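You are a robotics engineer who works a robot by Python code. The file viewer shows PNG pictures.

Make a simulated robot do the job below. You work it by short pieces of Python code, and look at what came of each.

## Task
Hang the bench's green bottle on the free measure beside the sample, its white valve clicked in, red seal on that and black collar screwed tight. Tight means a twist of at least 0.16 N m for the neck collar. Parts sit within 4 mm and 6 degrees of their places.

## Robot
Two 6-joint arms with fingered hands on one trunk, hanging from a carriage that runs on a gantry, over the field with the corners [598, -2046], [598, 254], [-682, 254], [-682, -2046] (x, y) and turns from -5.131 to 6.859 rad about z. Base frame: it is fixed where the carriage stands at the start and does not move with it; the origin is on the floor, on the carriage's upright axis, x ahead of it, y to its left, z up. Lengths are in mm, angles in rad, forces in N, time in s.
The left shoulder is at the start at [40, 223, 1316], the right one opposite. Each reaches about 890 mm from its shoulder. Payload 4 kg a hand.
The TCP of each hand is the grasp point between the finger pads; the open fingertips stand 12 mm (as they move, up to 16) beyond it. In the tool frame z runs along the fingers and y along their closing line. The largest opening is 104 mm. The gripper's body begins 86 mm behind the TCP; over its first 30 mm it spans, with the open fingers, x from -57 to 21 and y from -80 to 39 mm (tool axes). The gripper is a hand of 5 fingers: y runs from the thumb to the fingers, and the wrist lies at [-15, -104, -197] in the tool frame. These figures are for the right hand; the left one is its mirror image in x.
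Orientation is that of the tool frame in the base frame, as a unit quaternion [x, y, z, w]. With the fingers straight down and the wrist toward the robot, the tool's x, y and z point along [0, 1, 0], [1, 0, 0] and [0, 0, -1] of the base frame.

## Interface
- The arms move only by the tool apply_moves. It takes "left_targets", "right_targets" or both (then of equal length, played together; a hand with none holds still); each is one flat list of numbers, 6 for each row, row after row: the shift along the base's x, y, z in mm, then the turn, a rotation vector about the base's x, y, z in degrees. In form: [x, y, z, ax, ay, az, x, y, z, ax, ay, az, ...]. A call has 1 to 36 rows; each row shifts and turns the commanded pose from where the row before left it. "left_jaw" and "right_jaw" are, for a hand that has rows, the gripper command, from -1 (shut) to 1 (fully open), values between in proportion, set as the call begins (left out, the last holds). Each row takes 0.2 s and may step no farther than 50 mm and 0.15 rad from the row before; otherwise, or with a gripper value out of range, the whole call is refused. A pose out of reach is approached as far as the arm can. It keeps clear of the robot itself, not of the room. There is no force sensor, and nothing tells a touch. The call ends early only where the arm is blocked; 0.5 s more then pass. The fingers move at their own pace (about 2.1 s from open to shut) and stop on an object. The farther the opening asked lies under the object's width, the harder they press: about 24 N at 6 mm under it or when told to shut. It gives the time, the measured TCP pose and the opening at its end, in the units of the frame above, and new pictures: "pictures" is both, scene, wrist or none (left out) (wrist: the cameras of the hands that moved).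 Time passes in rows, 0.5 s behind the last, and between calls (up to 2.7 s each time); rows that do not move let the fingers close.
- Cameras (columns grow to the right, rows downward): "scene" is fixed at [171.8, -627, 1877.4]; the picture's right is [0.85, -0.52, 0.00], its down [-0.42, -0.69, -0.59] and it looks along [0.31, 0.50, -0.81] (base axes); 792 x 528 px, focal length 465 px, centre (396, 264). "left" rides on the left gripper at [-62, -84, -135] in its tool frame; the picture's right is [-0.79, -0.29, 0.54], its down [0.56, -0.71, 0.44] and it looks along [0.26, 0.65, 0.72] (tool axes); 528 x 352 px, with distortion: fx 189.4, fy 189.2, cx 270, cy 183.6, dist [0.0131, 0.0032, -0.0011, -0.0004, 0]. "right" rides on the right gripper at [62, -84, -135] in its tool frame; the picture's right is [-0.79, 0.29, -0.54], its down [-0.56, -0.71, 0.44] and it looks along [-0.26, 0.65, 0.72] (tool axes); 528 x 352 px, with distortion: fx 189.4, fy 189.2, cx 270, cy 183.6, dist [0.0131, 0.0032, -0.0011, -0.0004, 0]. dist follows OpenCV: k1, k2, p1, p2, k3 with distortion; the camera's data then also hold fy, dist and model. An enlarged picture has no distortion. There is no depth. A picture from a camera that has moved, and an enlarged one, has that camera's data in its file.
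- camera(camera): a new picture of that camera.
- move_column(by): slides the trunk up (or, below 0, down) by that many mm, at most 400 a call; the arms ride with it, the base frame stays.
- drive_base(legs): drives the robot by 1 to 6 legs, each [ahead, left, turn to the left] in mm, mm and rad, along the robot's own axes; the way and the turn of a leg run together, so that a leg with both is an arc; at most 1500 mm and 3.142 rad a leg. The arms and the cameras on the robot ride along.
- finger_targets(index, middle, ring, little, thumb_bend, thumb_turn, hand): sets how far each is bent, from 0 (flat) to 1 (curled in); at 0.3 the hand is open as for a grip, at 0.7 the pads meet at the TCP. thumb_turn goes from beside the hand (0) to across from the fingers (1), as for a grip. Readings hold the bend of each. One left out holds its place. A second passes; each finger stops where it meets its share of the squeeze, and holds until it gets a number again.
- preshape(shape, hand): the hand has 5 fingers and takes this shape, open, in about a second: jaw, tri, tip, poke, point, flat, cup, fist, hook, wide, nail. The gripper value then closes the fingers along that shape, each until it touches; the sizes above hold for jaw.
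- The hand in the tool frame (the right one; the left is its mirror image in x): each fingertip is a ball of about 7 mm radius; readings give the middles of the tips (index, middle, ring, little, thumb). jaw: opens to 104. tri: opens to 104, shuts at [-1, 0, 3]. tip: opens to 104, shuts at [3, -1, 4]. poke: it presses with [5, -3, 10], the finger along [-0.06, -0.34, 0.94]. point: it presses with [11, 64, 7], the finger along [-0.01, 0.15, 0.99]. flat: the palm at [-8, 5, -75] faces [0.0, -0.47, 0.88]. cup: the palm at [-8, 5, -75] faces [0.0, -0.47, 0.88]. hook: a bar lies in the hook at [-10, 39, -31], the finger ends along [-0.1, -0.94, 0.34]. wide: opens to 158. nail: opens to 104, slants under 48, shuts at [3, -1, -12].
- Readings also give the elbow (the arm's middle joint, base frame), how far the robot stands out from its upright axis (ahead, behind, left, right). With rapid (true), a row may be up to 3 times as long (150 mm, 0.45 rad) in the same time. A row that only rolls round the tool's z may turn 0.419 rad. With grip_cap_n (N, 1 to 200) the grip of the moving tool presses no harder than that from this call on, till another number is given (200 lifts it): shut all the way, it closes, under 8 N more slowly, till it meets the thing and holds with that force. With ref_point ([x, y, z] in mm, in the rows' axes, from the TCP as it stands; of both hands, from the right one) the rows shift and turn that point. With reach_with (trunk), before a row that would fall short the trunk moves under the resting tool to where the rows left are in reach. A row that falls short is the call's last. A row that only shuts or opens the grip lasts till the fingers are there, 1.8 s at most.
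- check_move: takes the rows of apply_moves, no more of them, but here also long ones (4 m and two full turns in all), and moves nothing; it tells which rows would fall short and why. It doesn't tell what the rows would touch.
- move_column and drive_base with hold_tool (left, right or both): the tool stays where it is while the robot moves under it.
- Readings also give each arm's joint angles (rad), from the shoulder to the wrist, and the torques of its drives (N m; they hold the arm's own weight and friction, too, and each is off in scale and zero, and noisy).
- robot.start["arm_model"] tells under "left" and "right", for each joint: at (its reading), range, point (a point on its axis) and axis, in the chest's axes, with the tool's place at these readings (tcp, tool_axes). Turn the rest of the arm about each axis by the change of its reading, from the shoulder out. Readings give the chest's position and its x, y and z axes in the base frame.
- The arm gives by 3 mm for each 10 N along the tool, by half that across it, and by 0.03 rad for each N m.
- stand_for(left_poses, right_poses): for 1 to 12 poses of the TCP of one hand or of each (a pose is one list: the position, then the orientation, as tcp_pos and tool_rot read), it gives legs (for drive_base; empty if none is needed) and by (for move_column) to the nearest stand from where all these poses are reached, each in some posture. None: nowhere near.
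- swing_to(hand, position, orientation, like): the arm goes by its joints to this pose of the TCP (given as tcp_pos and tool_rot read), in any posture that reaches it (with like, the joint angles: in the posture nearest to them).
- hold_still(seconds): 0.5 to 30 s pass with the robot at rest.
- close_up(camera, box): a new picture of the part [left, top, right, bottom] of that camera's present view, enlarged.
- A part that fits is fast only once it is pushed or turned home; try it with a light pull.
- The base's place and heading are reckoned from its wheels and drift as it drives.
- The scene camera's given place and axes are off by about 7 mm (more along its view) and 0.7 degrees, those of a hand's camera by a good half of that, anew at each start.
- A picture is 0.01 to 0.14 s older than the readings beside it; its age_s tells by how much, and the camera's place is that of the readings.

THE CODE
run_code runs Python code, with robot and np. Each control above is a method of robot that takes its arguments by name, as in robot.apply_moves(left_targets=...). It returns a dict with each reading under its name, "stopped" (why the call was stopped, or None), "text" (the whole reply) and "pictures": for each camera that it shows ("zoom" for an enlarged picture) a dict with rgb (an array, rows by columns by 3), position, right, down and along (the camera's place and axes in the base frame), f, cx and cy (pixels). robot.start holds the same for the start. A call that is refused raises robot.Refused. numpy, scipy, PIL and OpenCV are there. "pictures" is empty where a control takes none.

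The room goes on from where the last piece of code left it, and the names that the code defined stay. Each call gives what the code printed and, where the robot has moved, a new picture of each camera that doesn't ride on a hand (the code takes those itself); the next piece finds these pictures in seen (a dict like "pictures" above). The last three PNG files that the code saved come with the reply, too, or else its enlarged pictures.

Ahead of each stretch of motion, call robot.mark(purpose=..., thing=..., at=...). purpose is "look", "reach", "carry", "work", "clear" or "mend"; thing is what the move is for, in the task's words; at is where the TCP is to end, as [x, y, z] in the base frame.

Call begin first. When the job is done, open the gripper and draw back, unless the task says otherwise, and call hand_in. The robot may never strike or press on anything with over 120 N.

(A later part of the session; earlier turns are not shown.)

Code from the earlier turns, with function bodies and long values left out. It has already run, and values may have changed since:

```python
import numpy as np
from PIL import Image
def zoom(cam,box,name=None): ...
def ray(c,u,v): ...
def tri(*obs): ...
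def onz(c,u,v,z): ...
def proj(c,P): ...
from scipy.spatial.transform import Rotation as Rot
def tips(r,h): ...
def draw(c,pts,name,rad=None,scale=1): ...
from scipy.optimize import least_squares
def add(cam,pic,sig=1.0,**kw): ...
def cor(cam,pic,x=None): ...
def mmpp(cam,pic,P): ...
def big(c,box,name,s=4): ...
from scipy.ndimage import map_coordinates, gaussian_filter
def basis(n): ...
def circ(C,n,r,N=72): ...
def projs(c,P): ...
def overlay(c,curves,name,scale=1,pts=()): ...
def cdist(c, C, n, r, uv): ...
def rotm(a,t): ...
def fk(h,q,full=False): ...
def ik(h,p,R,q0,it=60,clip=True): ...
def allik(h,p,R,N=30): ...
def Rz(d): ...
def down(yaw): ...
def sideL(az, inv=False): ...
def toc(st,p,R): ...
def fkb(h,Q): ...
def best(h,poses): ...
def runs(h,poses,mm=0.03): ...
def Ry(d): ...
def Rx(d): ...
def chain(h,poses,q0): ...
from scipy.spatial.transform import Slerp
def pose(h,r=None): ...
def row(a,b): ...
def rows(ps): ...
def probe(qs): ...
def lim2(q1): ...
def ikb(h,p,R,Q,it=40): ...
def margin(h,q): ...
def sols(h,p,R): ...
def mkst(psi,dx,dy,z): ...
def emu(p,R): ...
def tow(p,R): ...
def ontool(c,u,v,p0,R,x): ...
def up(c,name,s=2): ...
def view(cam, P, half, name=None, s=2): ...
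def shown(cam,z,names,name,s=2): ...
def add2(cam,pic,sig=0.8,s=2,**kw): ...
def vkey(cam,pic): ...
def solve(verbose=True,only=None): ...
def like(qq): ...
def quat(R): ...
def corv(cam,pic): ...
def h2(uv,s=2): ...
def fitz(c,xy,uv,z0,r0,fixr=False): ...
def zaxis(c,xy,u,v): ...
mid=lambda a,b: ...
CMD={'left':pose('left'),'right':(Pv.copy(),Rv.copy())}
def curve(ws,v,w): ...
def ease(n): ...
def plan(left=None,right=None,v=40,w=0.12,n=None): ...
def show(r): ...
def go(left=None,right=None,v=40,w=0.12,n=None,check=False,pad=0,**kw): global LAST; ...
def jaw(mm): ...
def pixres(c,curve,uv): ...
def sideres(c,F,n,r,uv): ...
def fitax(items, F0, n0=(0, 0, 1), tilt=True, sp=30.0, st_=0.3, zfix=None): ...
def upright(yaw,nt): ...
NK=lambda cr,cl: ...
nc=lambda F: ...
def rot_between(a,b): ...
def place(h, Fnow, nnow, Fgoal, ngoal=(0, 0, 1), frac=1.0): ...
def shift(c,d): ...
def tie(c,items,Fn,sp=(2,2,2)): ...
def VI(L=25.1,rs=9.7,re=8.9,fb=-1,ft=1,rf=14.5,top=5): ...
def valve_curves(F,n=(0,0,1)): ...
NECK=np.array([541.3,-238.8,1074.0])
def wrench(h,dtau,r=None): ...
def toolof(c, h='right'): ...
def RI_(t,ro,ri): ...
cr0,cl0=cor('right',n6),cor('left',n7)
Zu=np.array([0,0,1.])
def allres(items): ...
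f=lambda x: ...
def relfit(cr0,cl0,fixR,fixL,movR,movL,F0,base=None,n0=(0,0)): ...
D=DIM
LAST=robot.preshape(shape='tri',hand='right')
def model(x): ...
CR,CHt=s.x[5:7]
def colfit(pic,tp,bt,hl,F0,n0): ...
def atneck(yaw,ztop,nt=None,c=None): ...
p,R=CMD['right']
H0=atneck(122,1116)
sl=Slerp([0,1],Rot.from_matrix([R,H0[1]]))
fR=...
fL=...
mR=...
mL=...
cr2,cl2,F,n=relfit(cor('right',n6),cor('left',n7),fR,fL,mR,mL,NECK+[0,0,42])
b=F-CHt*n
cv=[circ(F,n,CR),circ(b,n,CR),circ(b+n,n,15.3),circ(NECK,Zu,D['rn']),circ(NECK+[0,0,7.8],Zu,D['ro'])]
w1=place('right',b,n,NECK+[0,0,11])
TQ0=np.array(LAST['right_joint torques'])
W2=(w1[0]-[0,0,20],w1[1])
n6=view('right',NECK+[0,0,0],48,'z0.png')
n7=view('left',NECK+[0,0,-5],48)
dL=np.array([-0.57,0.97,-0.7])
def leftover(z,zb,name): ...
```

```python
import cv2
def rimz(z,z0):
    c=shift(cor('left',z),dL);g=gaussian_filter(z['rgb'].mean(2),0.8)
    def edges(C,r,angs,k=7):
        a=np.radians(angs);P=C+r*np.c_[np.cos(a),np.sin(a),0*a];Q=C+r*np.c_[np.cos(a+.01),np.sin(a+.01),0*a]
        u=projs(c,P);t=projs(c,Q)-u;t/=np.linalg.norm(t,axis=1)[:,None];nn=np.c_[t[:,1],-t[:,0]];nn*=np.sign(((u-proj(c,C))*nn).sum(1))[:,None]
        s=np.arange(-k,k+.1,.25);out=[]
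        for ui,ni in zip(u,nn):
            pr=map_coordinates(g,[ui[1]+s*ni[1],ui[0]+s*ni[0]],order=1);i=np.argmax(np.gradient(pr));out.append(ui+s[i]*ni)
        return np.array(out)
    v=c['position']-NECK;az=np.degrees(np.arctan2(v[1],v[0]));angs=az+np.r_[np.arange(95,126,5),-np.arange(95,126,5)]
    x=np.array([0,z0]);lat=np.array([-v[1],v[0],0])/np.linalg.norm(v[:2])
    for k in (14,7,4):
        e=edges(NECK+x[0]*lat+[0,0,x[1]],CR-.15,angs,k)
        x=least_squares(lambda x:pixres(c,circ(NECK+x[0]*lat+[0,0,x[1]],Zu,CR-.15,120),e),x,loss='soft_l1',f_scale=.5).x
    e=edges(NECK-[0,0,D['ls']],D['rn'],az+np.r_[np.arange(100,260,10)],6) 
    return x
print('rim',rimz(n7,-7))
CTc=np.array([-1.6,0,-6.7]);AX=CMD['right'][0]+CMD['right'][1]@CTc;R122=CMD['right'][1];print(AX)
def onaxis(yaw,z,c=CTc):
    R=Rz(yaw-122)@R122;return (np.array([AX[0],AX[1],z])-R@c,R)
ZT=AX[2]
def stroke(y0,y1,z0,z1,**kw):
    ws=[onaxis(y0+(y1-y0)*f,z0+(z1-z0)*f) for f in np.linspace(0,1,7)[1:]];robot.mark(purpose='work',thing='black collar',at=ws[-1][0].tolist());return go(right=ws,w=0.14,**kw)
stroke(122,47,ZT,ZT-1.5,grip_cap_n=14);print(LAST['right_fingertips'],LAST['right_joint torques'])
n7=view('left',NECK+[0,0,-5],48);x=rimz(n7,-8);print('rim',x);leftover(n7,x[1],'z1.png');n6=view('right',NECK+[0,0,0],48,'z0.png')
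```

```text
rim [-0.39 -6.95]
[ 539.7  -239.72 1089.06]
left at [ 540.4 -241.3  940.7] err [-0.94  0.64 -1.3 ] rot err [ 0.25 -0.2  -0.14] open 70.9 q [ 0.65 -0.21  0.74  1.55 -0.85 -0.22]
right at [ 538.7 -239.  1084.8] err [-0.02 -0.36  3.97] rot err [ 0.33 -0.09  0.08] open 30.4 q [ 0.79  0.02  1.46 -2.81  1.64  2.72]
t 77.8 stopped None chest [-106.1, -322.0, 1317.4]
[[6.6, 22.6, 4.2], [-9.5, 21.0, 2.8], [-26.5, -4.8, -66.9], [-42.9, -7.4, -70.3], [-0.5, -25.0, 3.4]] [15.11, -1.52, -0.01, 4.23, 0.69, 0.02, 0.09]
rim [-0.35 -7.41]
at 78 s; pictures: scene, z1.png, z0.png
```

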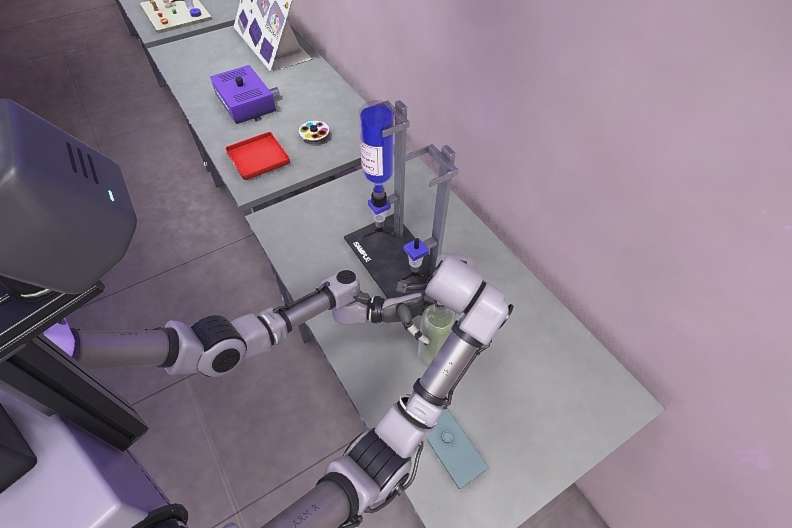

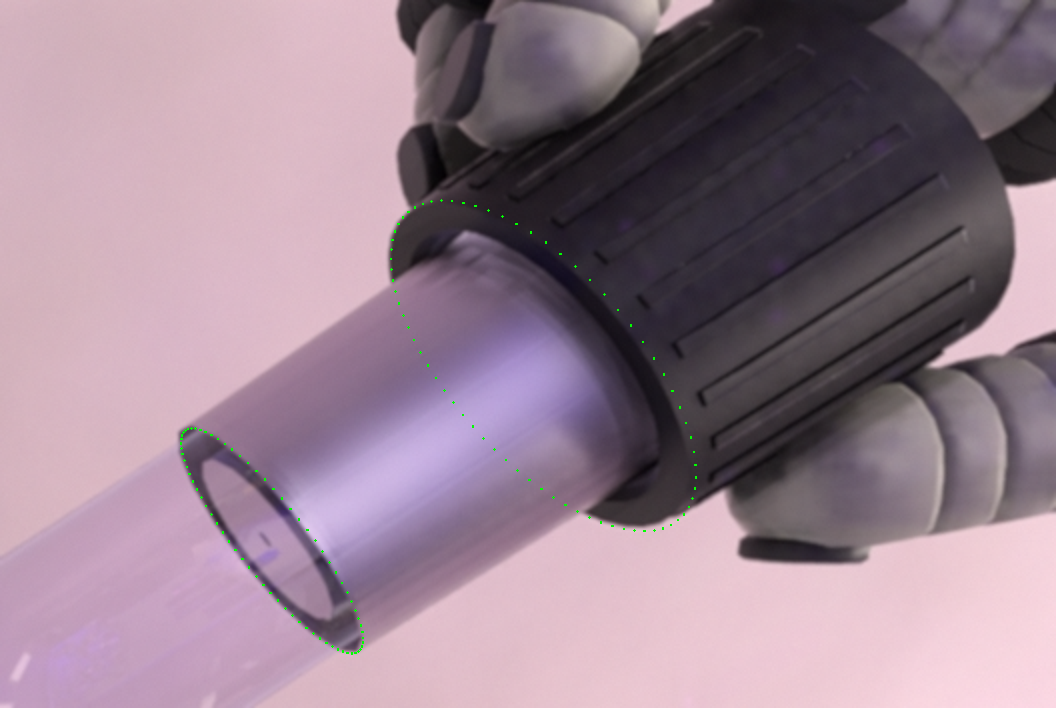

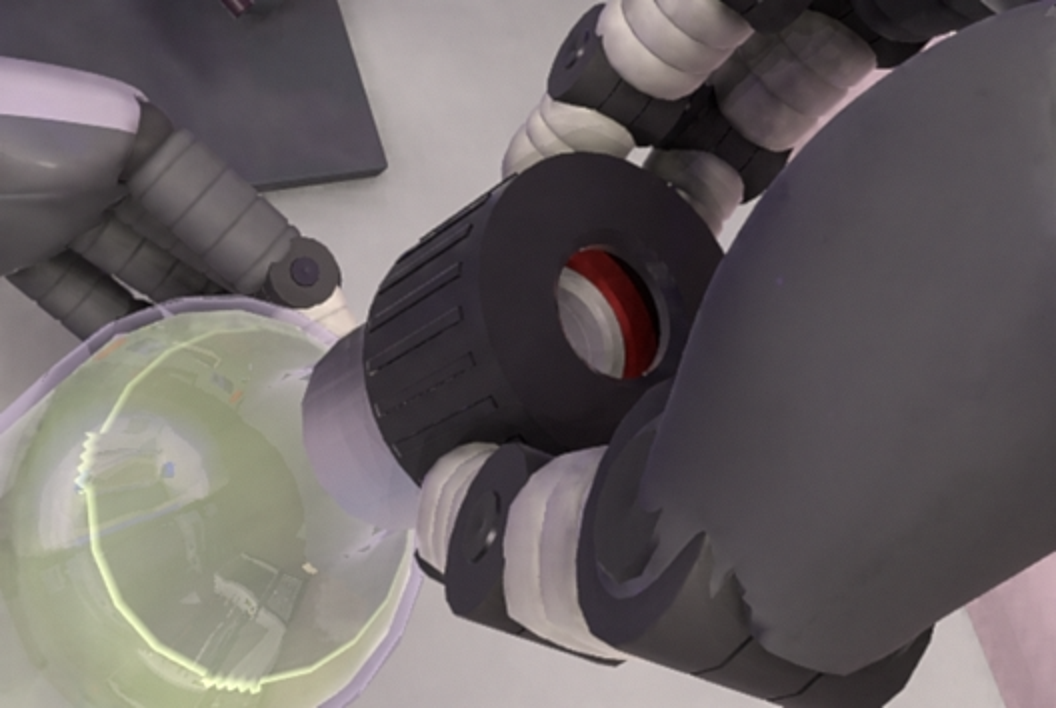

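```python
def send(rw,end,**kw):
    global LAST
    a=[float(x) for x in np.ravel(rw)];t=robot.check_move(right_targets=a)['text']
    if 'short' in t: print(t);raise RuntimeError('reach')
    LAST=robot.apply_moves(right_targets=a,**kw);CMD['right']=end
    if LAST['stopped']: print(LAST['text'])
def back(y0,y1,z):
    p,R=CMD['right'];tgt=onaxis(y1,z);ax=-R[:,2];fr=np.array([.16,.28,.32,.24])*(y1-y0)
    Rm=Rot.from_rotvec(ax*np.radians(y1-y0)).as_matrix()@R
    robot.mark(purpose='work',thing='black collar',at=tgt[0].tolist())
    send([np.zeros(6)]+[np.r_[0,0,0,ax*a] for a in fr]+[row((p,Rm),tgt)],tgt,right_jaw=jaw(52))
def turn(y0,y1,z0,dz,cap,bias=1.2):
    fs=ease(max(3,int(np.ceil(abs(y1-y0)/8.2+1.2))));ps=[CMD['right']]+[onaxis(y0+(y1-y0)*f,z0-bias*min(1,f*6)-dz*f) for f in fs]
    robot.mark(purpose='work',thing='black collar',at=ps[-1][0].tolist())
    send([np.zeros(6)]+list(np.reshape(rows(ps),(-1,6))),ps[-1],right_jaw=-1,grip_cap_n=cap)
    p,R=pose('right');print('err',p-CMD['right'][0],Rot.from_matrix(R@CMD['right'][1].T).as_rotvec(degrees=True),'open',LAST['right_opening'],'tq',LAST['right_joint torques'],'tips',np.array(LAST['right_fingertips'])[[0,1,4]].tolist())
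ZB=-7.4
def zgrip(zb): return 1074+zb+CHt-3.2-1.5
back(47,122,zgrip(ZB))
n7=view('left',NECK+[0,0,-5],48);x=rimz(n7,ZB);print('rim free',x);leftover(n7,x[1],'z2.png')
turn(122,47,zgrip(ZB),1.5,14)
n7=view('left',NECK+[0,0,-5],48);x=rimz(n7,ZB-1);print('rim',x);ZB=x[1];leftover(n7,x[1],'z1.png');n6=view('right',NECK+[0,0,0],48,'z0.png')
```

```text
rim free [-0.19 -7.43]
err [-0.42  1.74  2.44] [ 0.03 -0.22 -0.07] open 30.7 tq [17.07, 0.85, -0.06, 4.84, 0.41, -0.08, 0.02] tips [[6.6, 21.1, 3.7], [-9.7, 22.3, 4.1], [0.1, -25.6, 2.7]]
rim [-0.17 -8.1 ]
at 84 s; pictures: scene, z2.png, z1.png, z0.png
```

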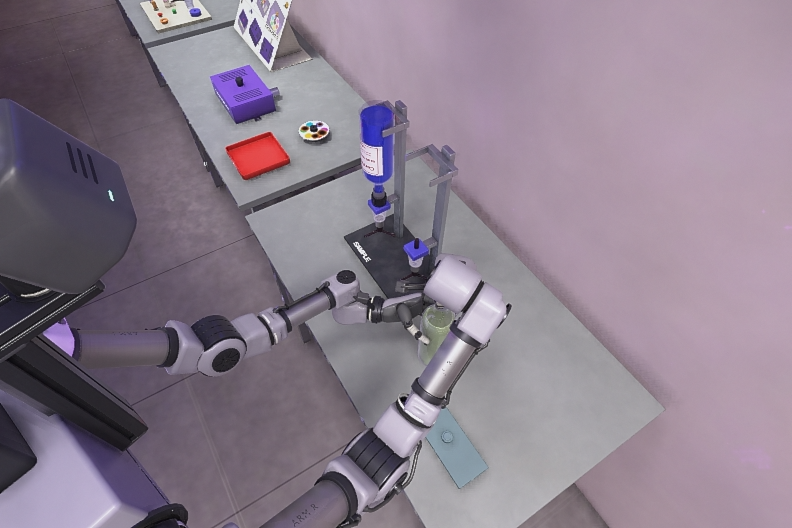

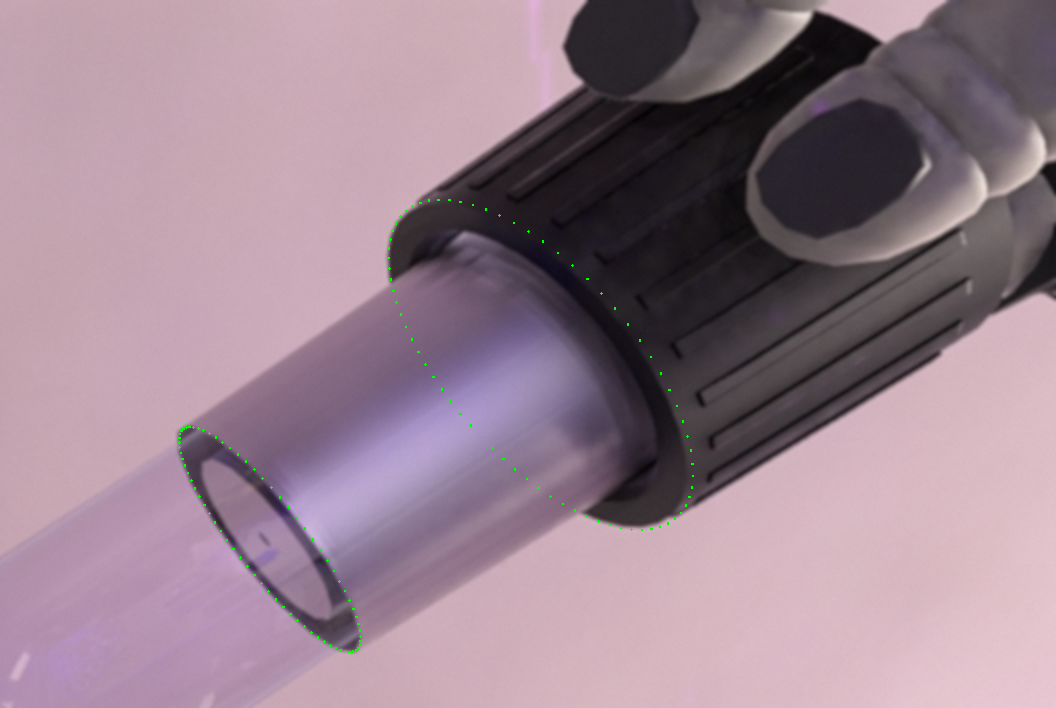

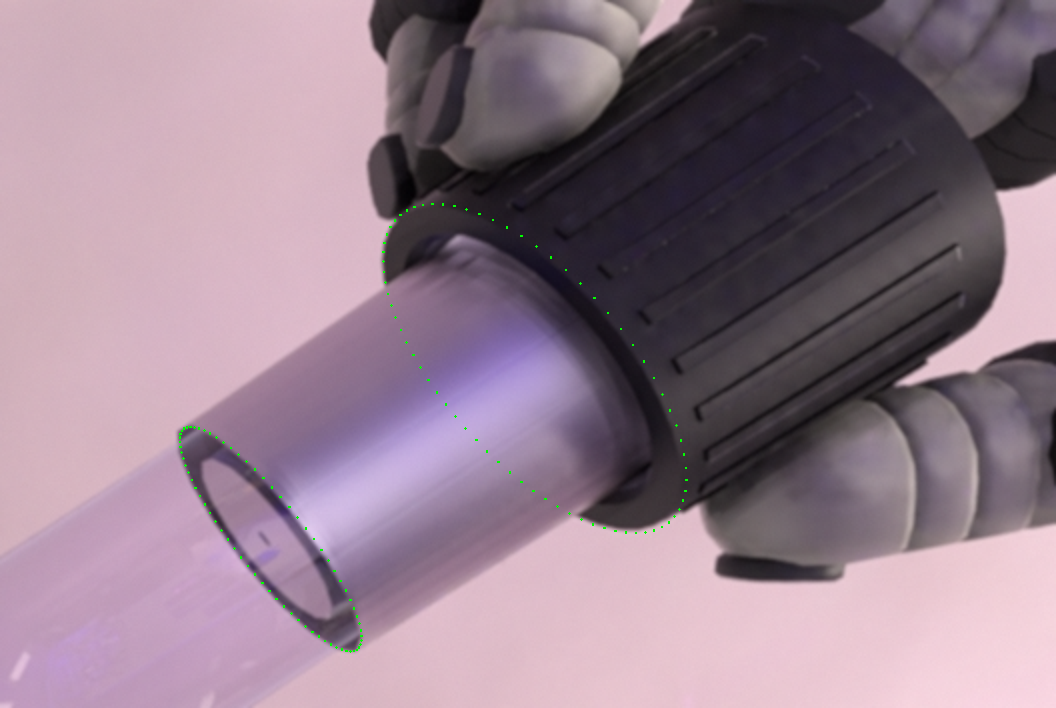

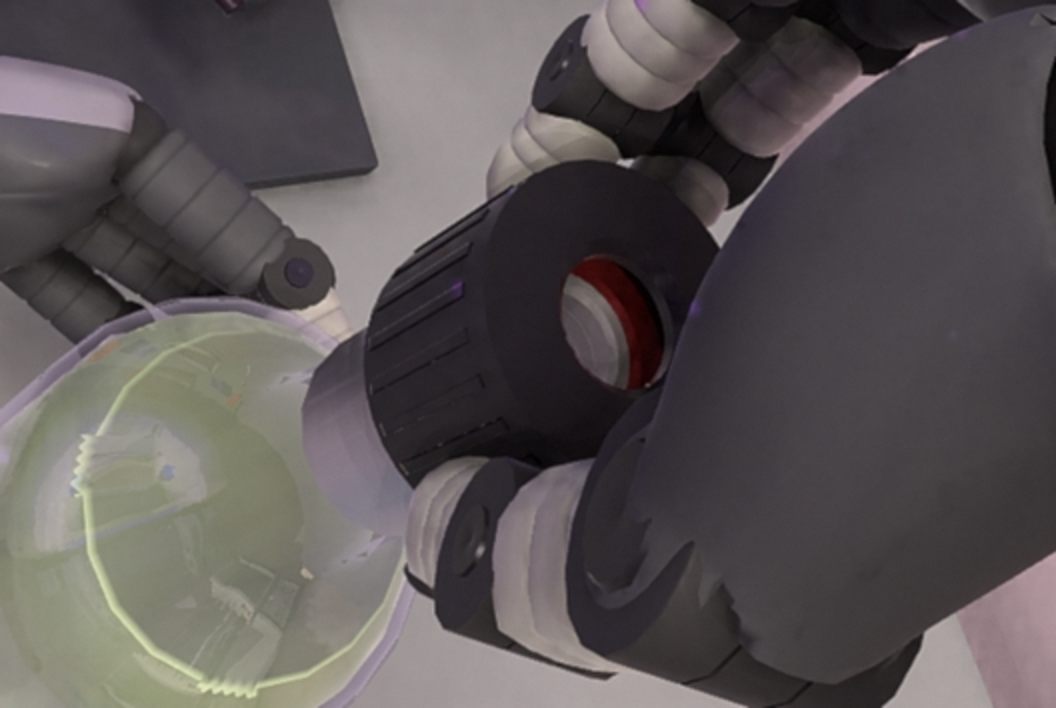

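```python
n6=view('right',NECK+[0,0,14],30)
c=cor('right',n6)
overlay(c,[],'z0.png',2)
sm=view('scene',[607,131,1015],17,'z1.png')
l=robot.camera(camera='left')['pictures']['left'];up(l,'z2.png')
```

```text
at 84 s; pictures: z0.png, z1.png, z2.png
```

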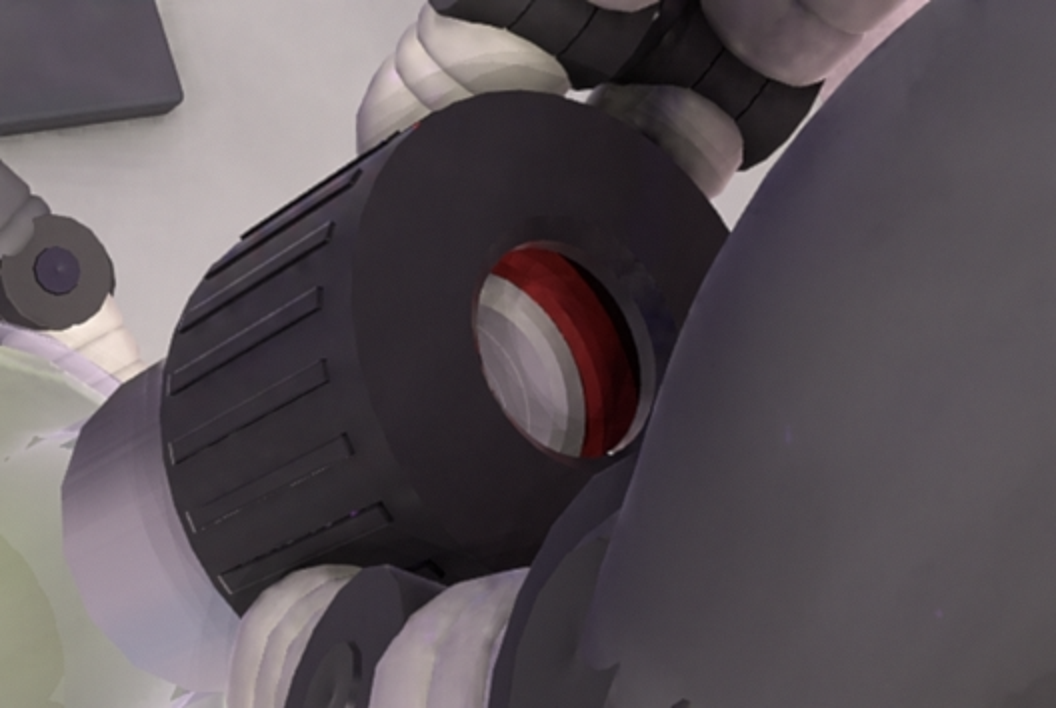

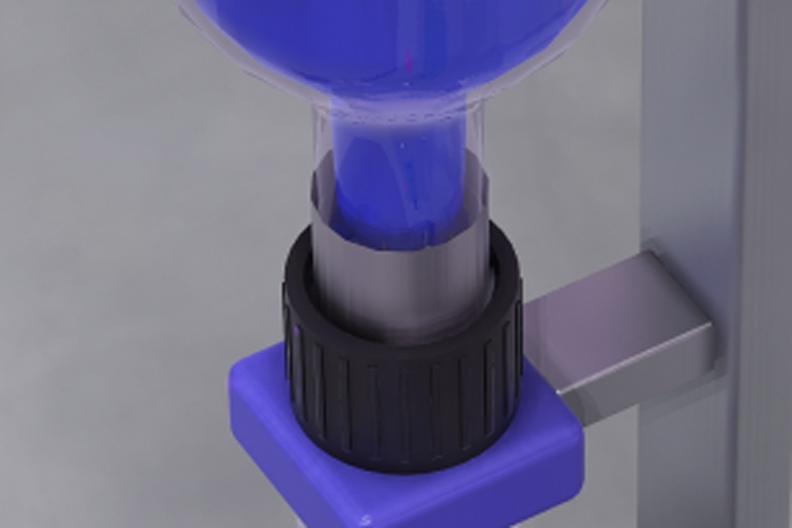

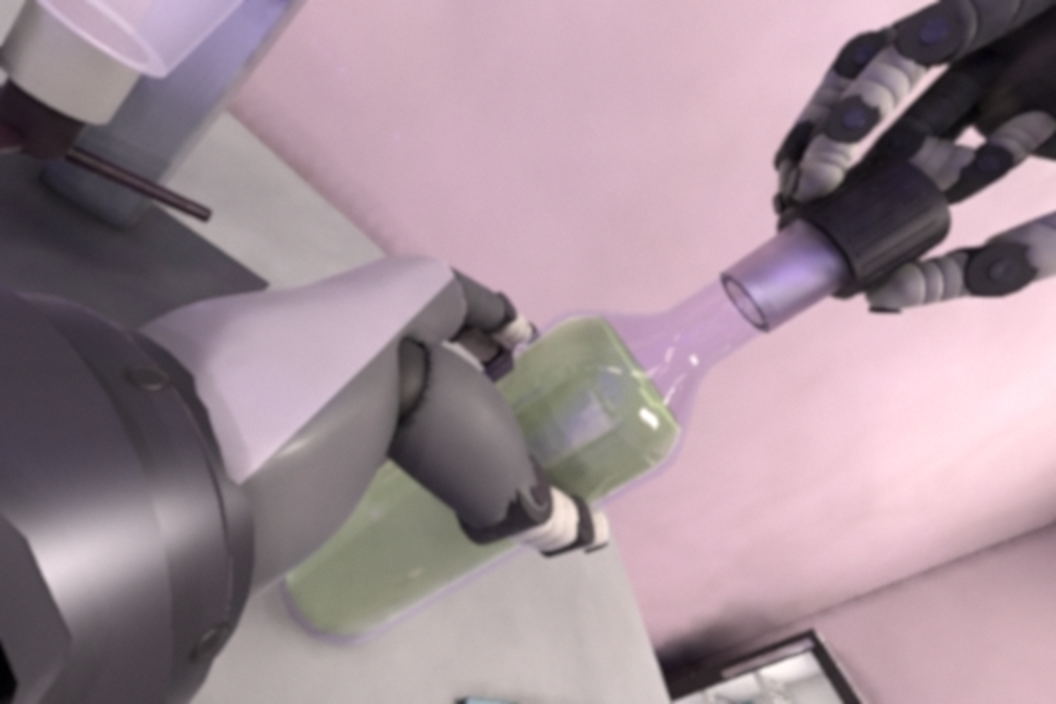

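```python
YA,YB=125,46;ycur=47;LOG=[]
def cycle(cap=14,bias=0.6,dz=0.8):
    global ZB,ycur,n7
    back(ycur,YA,zgrip(ZB)+1.0);turn(YA,YB,zgrip(ZB)+1.0,dz,cap,bias);ycur=YB
    n7=view('left',NECK+[0,0,-8],48);x=rimz(n7,ZB-0.6);d=x[1]-ZB;ZB=x[1];LOG.append(ZB);print('rim',x,'step',round(d,2),'t',LAST['clock']);return d
for i in range(4):
    d=cycle()
    if d>-0.4: break
leftover(n7,ZB,'z1.png');n6=view('right',NECK+[0,0,10],34,'z0.png')
```

```text
Traceback (most recent call last):
  File "code74", line 8, in <module>
    d=cycle()
  File "code74", line 5, in cycle
    back(ycur,YA,zgrip(ZB)+1.0);turn(YA,YB,zgrip(ZB)+1.0,dz,cap,bias);ycur=YB
    ~~~~^^^^^^^^^^^^^^^^^^^^^^^
  File "code72", line 12, in back
    send([np.zeros(6)]+[np.r_[0,0,0,ax*a] for a in fr]+[row((p,Rm),tgt)],tgt,right_jaw=jaw(52))
    ~~~~^^^^^^^^^^^^^^^^^^^^^^^^^^^^^^^^^^^^^^^^^^^^^^^^^^^^^^^^^^^^^^^^^^^^^^^^^^^^^^^^^^^^^^^
  File "code72", line 6, in send
    LAST=robot.apply_moves(right_targets=a,**kw);CMD['right']=end
Refused: row 4 steps farther than a row can; nothing moved
at 84 s; pictures: scene
```

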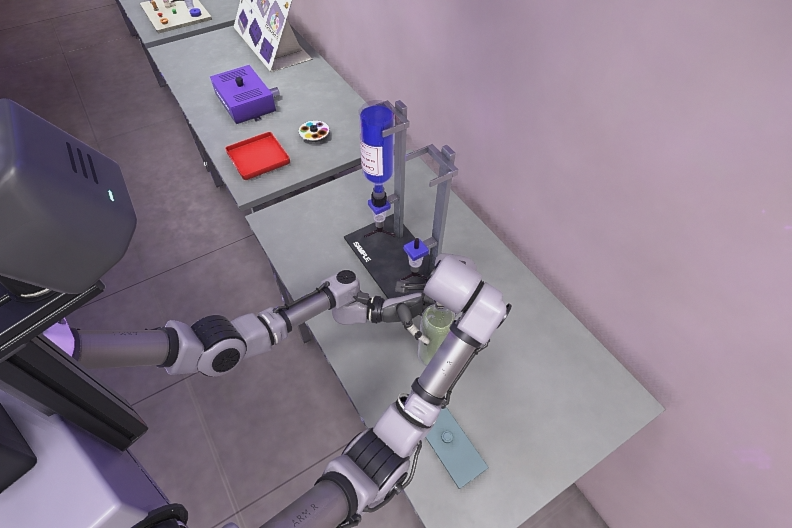

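```python
def back(y0,y1,z):
    p,R=CMD['right'];tgt=onaxis(y1,z);ax=-R[:,2];fr=np.array([.2,.29,.29,.22])*(y1-y0)
    Rm=Rot.from_rotvec(ax*np.radians(y1-y0)).as_matrix()@R
    robot.mark(purpose='work',thing='black collar',at=tgt[0].tolist())
    send([np.zeros(6)]+[np.r_[0,0,0,ax*a] for a in fr]+[row((p,Rm),tgt)],tgt,right_jaw=jaw(52))
for i in range(4):
    d=cycle()
    if d>-0.4: break
leftover(n7,ZB,'z1.png');n6=view('right',NECK+[0,0,10],34,'z0.png')
```

```text
err [-0.14  0.02  1.04] [ 0.43  0.11 -0.04] open 30.6 tq [17.99, -1.73, -0.11, 5.49, 1.28, -0.29, 0.11] tips [[7.4, 22.5, 3.3], [-10.1, 21.8, 3.6], [-0.9, -25.4, 3.3]]
rim [-0.33 -8.53] step -0.44 t 90.4
err [1.56 0.52 0.18] [ 0.08 -0.12  0.06] open 32.0 tq [17.8, -0.7, -0.13, 4.96, 0.65, -0.45, 0.03] tips [[6.4, 22.5, 3.8], [-10.0, 22.1, 3.8], [0.1, -26.9, 3.2]]
rim [-0.42 -9.21] step -0.68 t 96.6
err [-0.24  1.12  0.36] [ 0.3  -0.21 -0.2 ] open 30.6 tq [17.7, -1.23, -0.12, 4.87, 0.88, -0.46, 0.07] tips [[6.9, 20.5, 3.8], [-9.4, 22.6, 4.1], [-0.5, -25.1, 3.3]]
rim [-0.66 -9.8 ] step -0.59 t 103.0
err [1.16 0.02 0.94] [ 0.13 -0.01  0.06] open 32.2 tq [18.1, -0.62, -0.1, 5.47, 0.81, -0.64, 0.02] tips [[7.5, 21.8, 3.7], [-10.3, 21.7, 4.1], [-1.4, -25.8, 2.8]]
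rim [ -0.39 -10.42] step -0.62 t 109.5
at 109 s; pictures: scene, z1.png, z0.png
```

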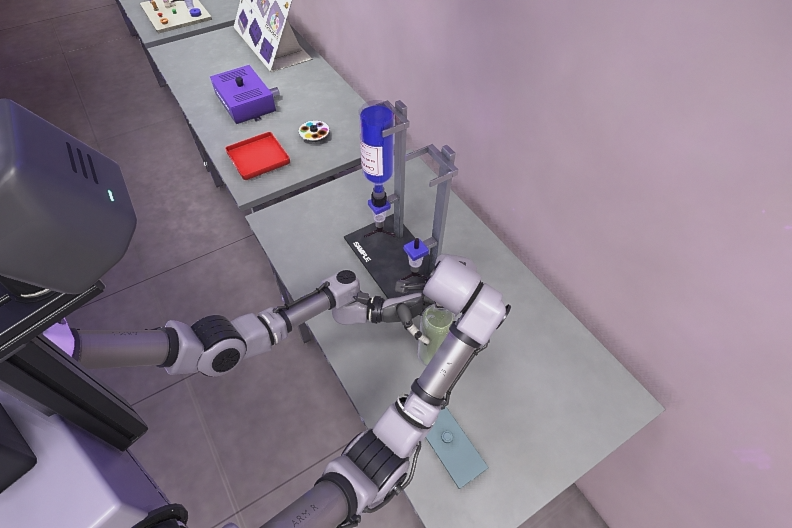

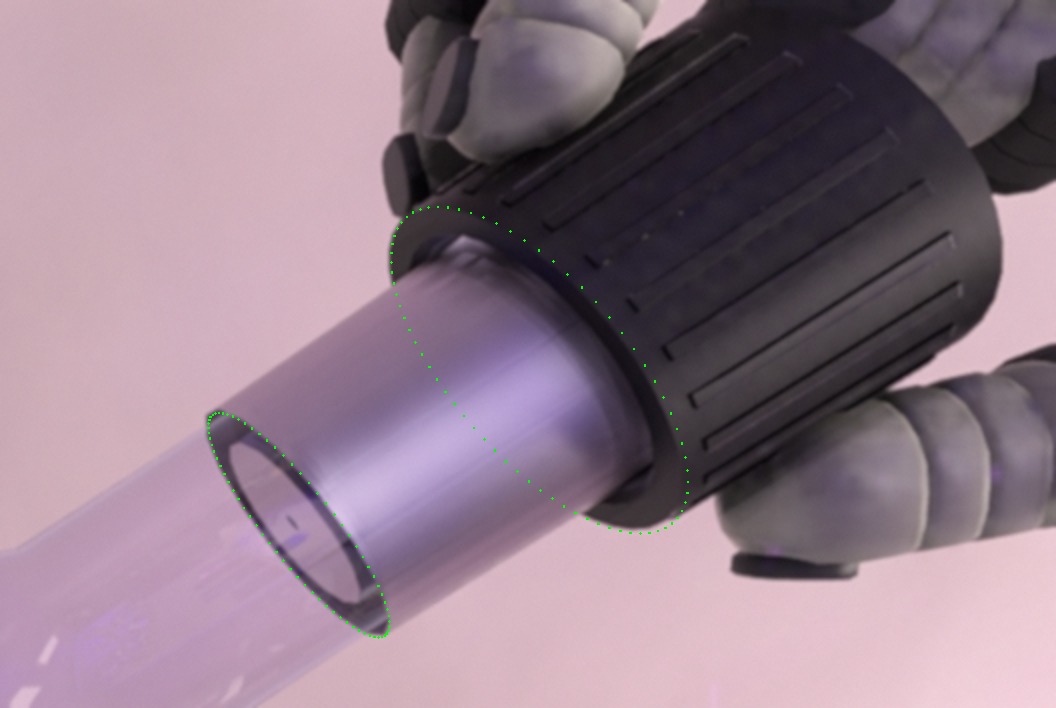

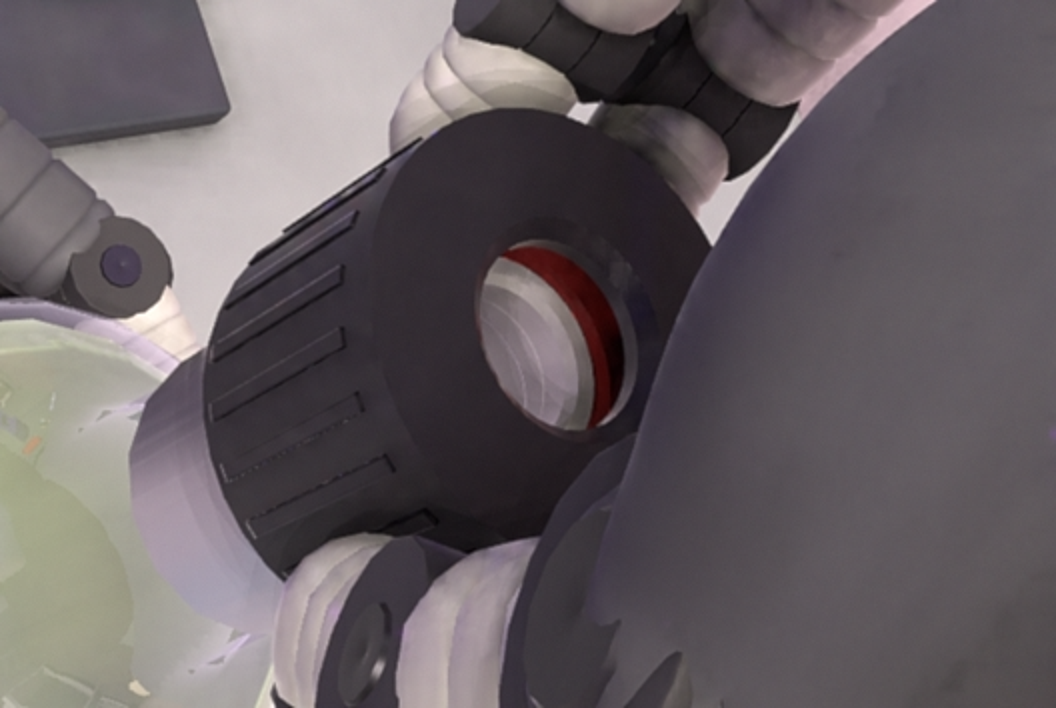

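```python
for i in range(5):
    d=cycle()
    if d>-0.42 or abs(LAST['right_joint torques'][6])>0.22: break
leftover(n7,ZB,'z1.png');n6=view('right',NECK+[0,0,8],34,'z0.png')
```

```text
err [0.36 0.62 0.36] [ 0.19 -0.16 -0.05] open 31.3 tq [18.42, -2.22, -0.08, 5.54, 1.36, -0.35, 0.16] tips [[7.6, 21.8, 4.4], [-9.3, 21.1, 4.2], [-0.5, -24.8, 2.0]]
rim [ -0.99 -10.8 ] step -0.39 t 115.7
at 116 s; pictures: scene, z1.png, z0.png
```

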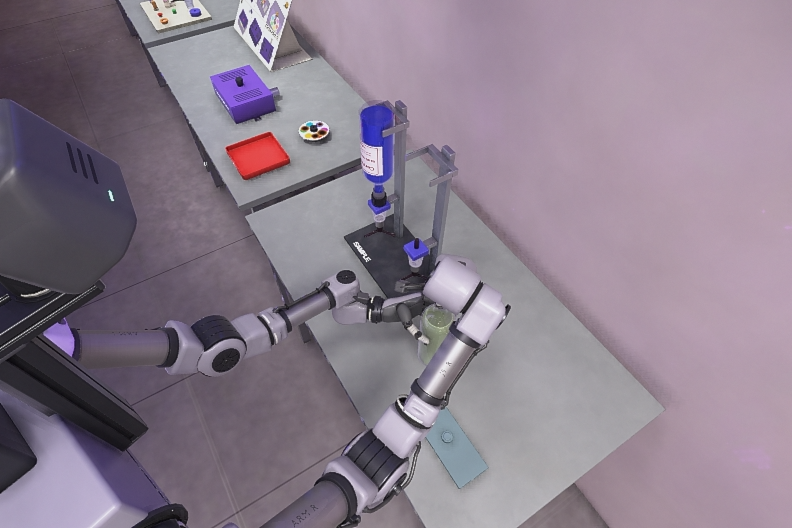

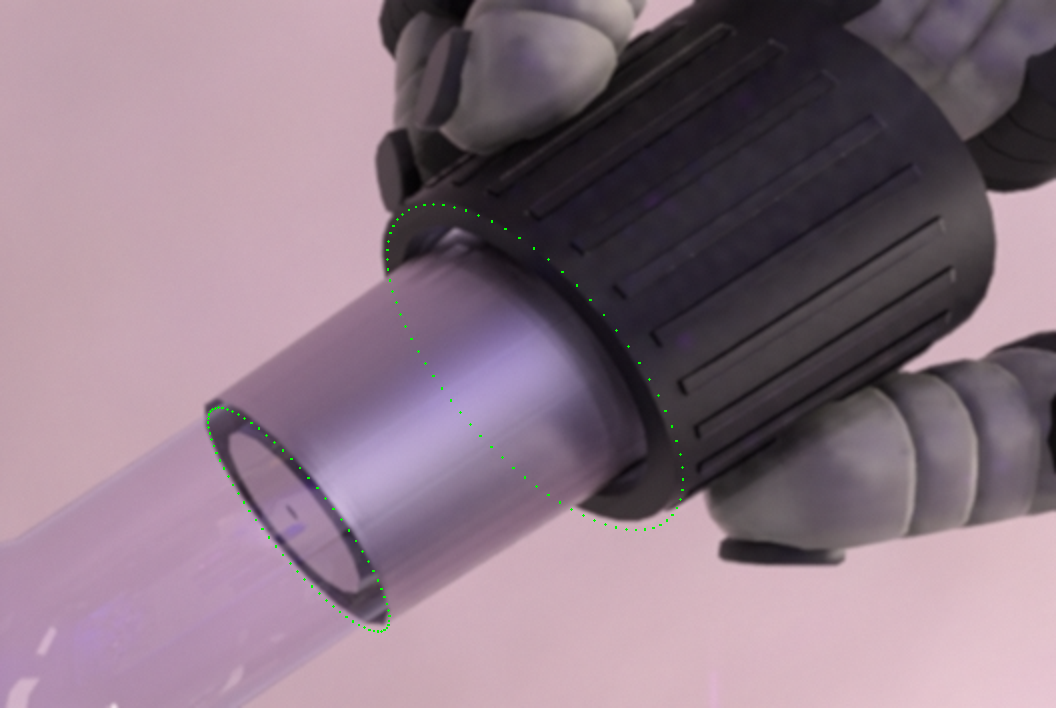

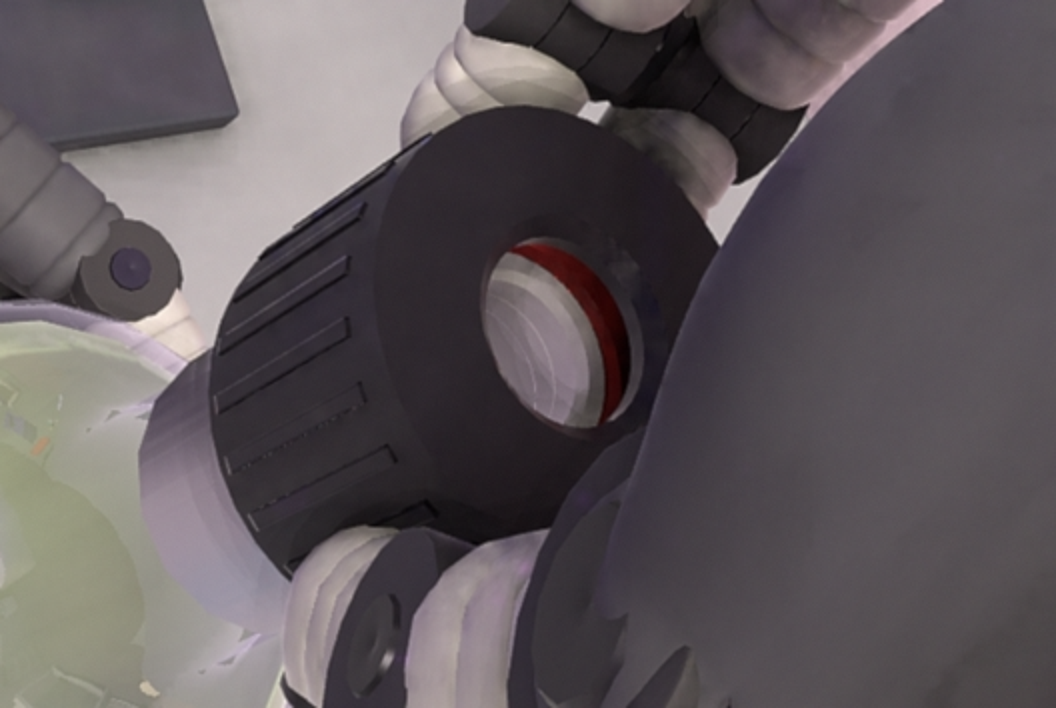

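```python
def rimz(z,z0):
    c=shift(cor('left',z),dL);g=gaussian_filter(z['rgb'].mean(2),0.8)
    def edges(C,r,angs,k):
        a=np.radians(angs);P=C+r*np.c_[np.cos(a),np.sin(a),0*a];Q=C+r*np.c_[np.cos(a+.01),np.sin(a+.01),0*a]
        u=projs(c,P);t=projs(c,Q)-u;t/=np.linalg.norm(t,axis=1)[:,None];nn=np.c_[t[:,1],-t[:,0]];nn*=np.sign(((u-proj(c,C))*nn).sum(1))[:,None]
        s=np.arange(-k,k+.1,.25);return np.array([ui+s[np.argmax(np.gradient(map_coordinates(g,[ui[1]+s*ni[1],ui[0]+s*ni[0]],order=1)))]*ni for ui,ni in zip(u,nn)])
    v=c['position']-NECK;az=np.degrees(np.arctan2(v[1],v[0]));lat=np.array([-v[1],v[0],0])/np.linalg.norm(v[:2]);out=[]
    for zz,r,angs in ((z0,CR-.15,az+np.r_[np.arange(95,126,3),-np.arange(95,126,3)]),(-D['ls'],D['rn'],az+np.arange(95,266,5))):
        x=np.array([0,zz])
        for k in (9,6,4):
            e=edges(NECK+x[0]*lat+[0,0,x[1]],r,angs,k)
            x=least_squares(lambda x:pixres(c,circ(NECK+x[0]*lat+[0,0,x[1]],Zu,r,120),e),x,loss='soft_l1',f_scale=.5).x
        out.append(x)
    return out[0]-out[1]-[0,D['ls']]
ZB=rimz(n7,ZB)[1];print(ZB,rimz(view('left',NECK+[0,0,-8],48),ZB))
for i in range(5):
    d=cycle()
    if d>-0.42 or abs(LAST['right_joint torques'][6])>0.25: break
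leftover(n7,ZB,'z1.png');n6=view('right',NECK+[0,0,8],34,'z0.png')
```

```text
-11.03635156169949 [ -0.07 -11.04]
err [0.36 1.72 0.58] [ 0.23 -0.06 -0.05] open 30.6 tq [17.52, -1.59, -0.08, 6.15, 1.16, -0.09, 0.11] tips [[6.7, 21.1, 3.5], [-10.5, 20.9, 3.2], [-0.8, -25.7, 3.4]]
rim [  0.   -11.71] step -0.68 t 122.1
err [ 0.26  1.22 -0.84] [ 0.23 -0.06  0.06] open 32.4 tq [19.05, -0.63, -0.17, 5.68, 0.79, -0.69, 0.04] tips [[7.0, 21.3, 3.8], [-9.7, 22.4, 4.4], [0.1, -24.9, 3.1]]
rim [ -0.05 -12.33] step -0.62 t 128.4
err [-0.14  1.72 -0.53] [ 0.34 -0.1  -0.15] open 31.5 tq [18.16, -0.67, -0.06, 5.55, 0.84, -0.42, 0.04] tips [[6.6, 21.4, 4.0], [-10.2, 21.8, 4.4], [-0.5, -25.5, 2.5]]
rim [ -0.02 -13.02] step -0.69 t 135.1
err [ 0.46  1.42 -0.13] [ 0.23 -0.06  0.06] open 31.1 tq [17.86, -0.03, -0.13, 5.95, 0.94, -0.56, 0.06] tips [[7.3, 22.9, 4.9], [-9.7, 22.2, 4.7], [0.2, -24.5, 2.7]]
rim [  0.04 -13.67] step -0.65 t 141.7
err [0.16 1.02 0.11] [0.1  0.24 0.21] open 31.4 tq [16.37, -1.37, -0.11, 5.15, 0.85, -0.1, 0.09] tips [[7.3, 21.3, 4.1], [-10.5, 20.8, 4.2], [-0.4, -24.9, 2.8]]
rim [  0.04 -14.27] step -0.6 t 148.1
at 148 s; pictures: scene, z1.png, z0.png
```

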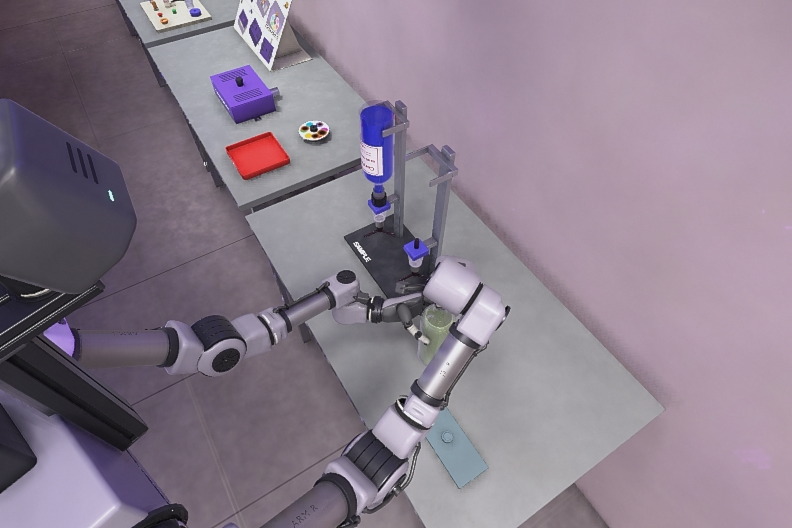

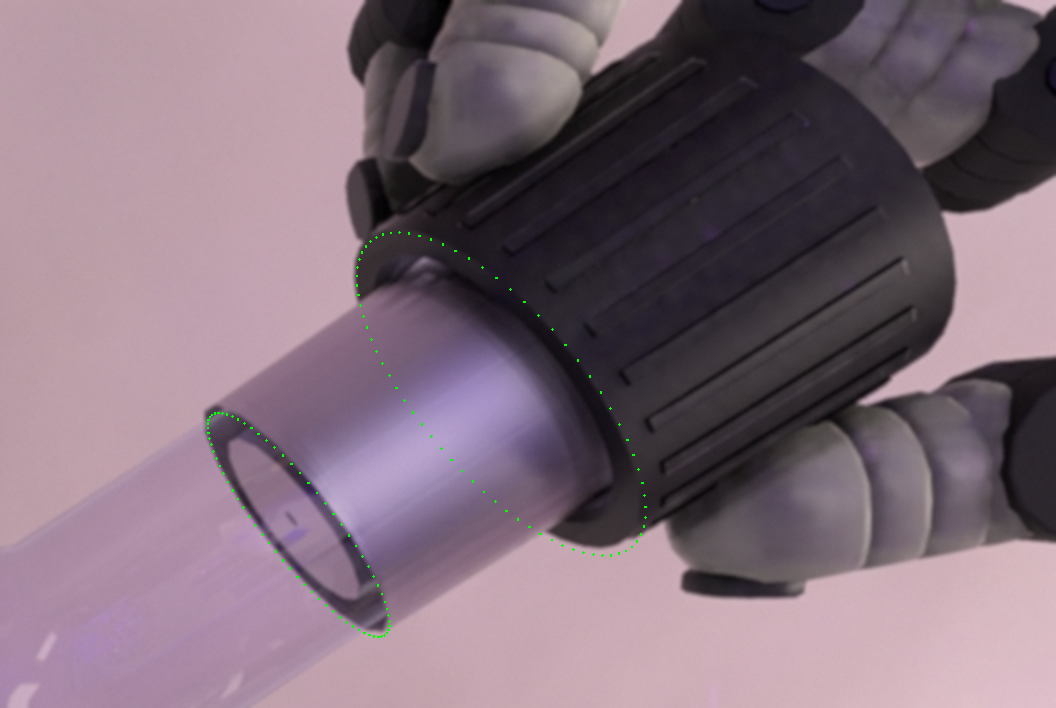

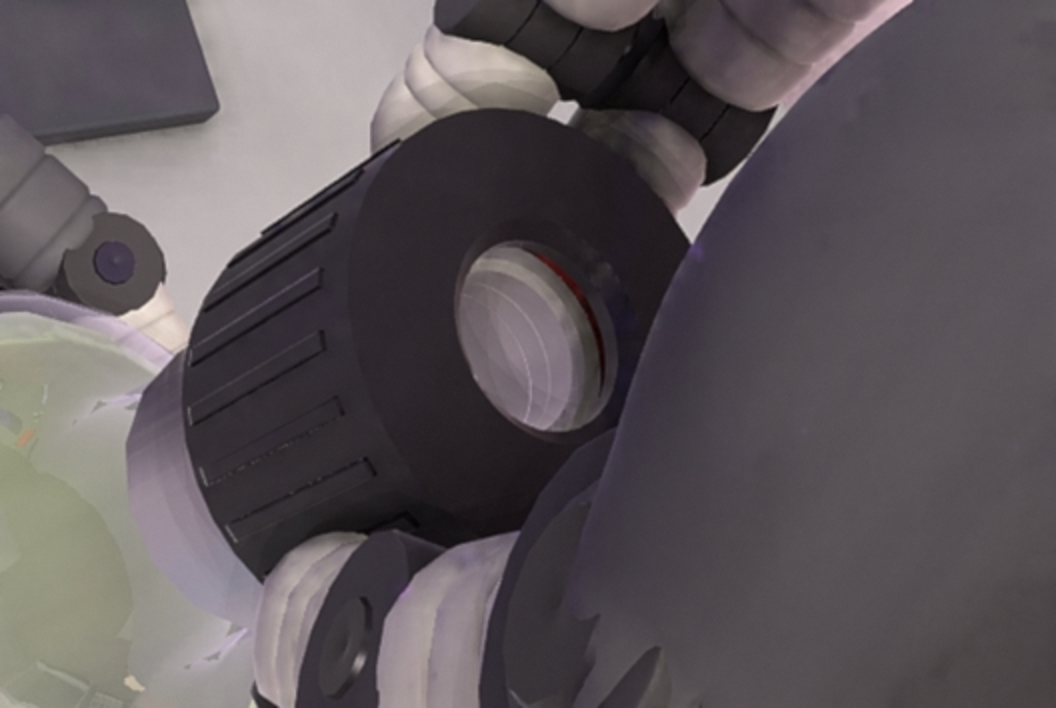

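```python
b0=zoom('left',[230,140,380,260]);up(b0,'z2.png')
for i in range(4):
    d=cycle()
    if d>-0.5 or abs(LAST['right_joint torques'][6])>0.25: break
leftover(n7,ZB,'z1.png');n6=view('right',NECK+[0,0,8],34,'z0.png');print(LAST['left_joint torques'],LAST['left_fingertips'])
b1=zoom('left',[230,140,380,260]);Image.fromarray(np.hstack([b0['rgb'],b1['rgb']])).save('z2.png')
```

```text
err [-0.24  1.42 -0.89] [0.06 0.14 0.31] open 33.2 tq [18.19, -1.23, 0.01, 5.52, 1.06, -0.67, 0.09] tips [[6.3, 22.3, 2.9], [-9.6, 22.2, 4.4], [-0.5, -24.8, 2.2]]
rim [ -0.02 -14.92] step -0.65 t 154.5
err [-0.24  1.12 -0.64] [0.17 0.09 0.21] open 31.8 tq [18.12, -0.89, -0.08, 5.31, 0.91, -0.63, 0.18] tips [[6.9, 22.2, 4.9], [-9.7, 22.5, 2.5], [-2.3, -25.8, 3.2]]
rim [ -0.01 -15.54] step -0.62 t 161.0
err [0.06 2.62 0.48] [ 0.25 -0.31  0.32] open 25.2 tq [18.23, 3.54, -0.1, 5.73, -0.88, -0.82, -0.11] tips [[6.5, 11.5, 2.1], [-10.2, 21.7, 3.2], [2.3, -18.9, 2.1]]
rim [  0.18 -17.56] step -2.03 t 167.8
err [0.86 3.52 0.31] [ 0.54 -0.18  0.57] open 27.0 tq [17.97, 3.61, -0.16, 5.03, -0.95, -0.85, -0.08] tips [[7.7, 12.4, 2.5], [-9.3, 21.1, 4.1], [2.8, -17.8, 1.9]]
rim [  0.26 -15.99] step 1.57 t 174.4
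[16.47, -1.07, -0.58, 7.97, 0.77, -0.18, 0.25] [[-10.5, 44.4, 4.8], [10.3, 44.8, 3.7], [29.6, 44.9, 0.0], [52.0, 41.7, -12.7], [-1.6, -43.0, 2.3]]
at 174 s; pictures: scene, z1.png, z0.png, z2.png
```

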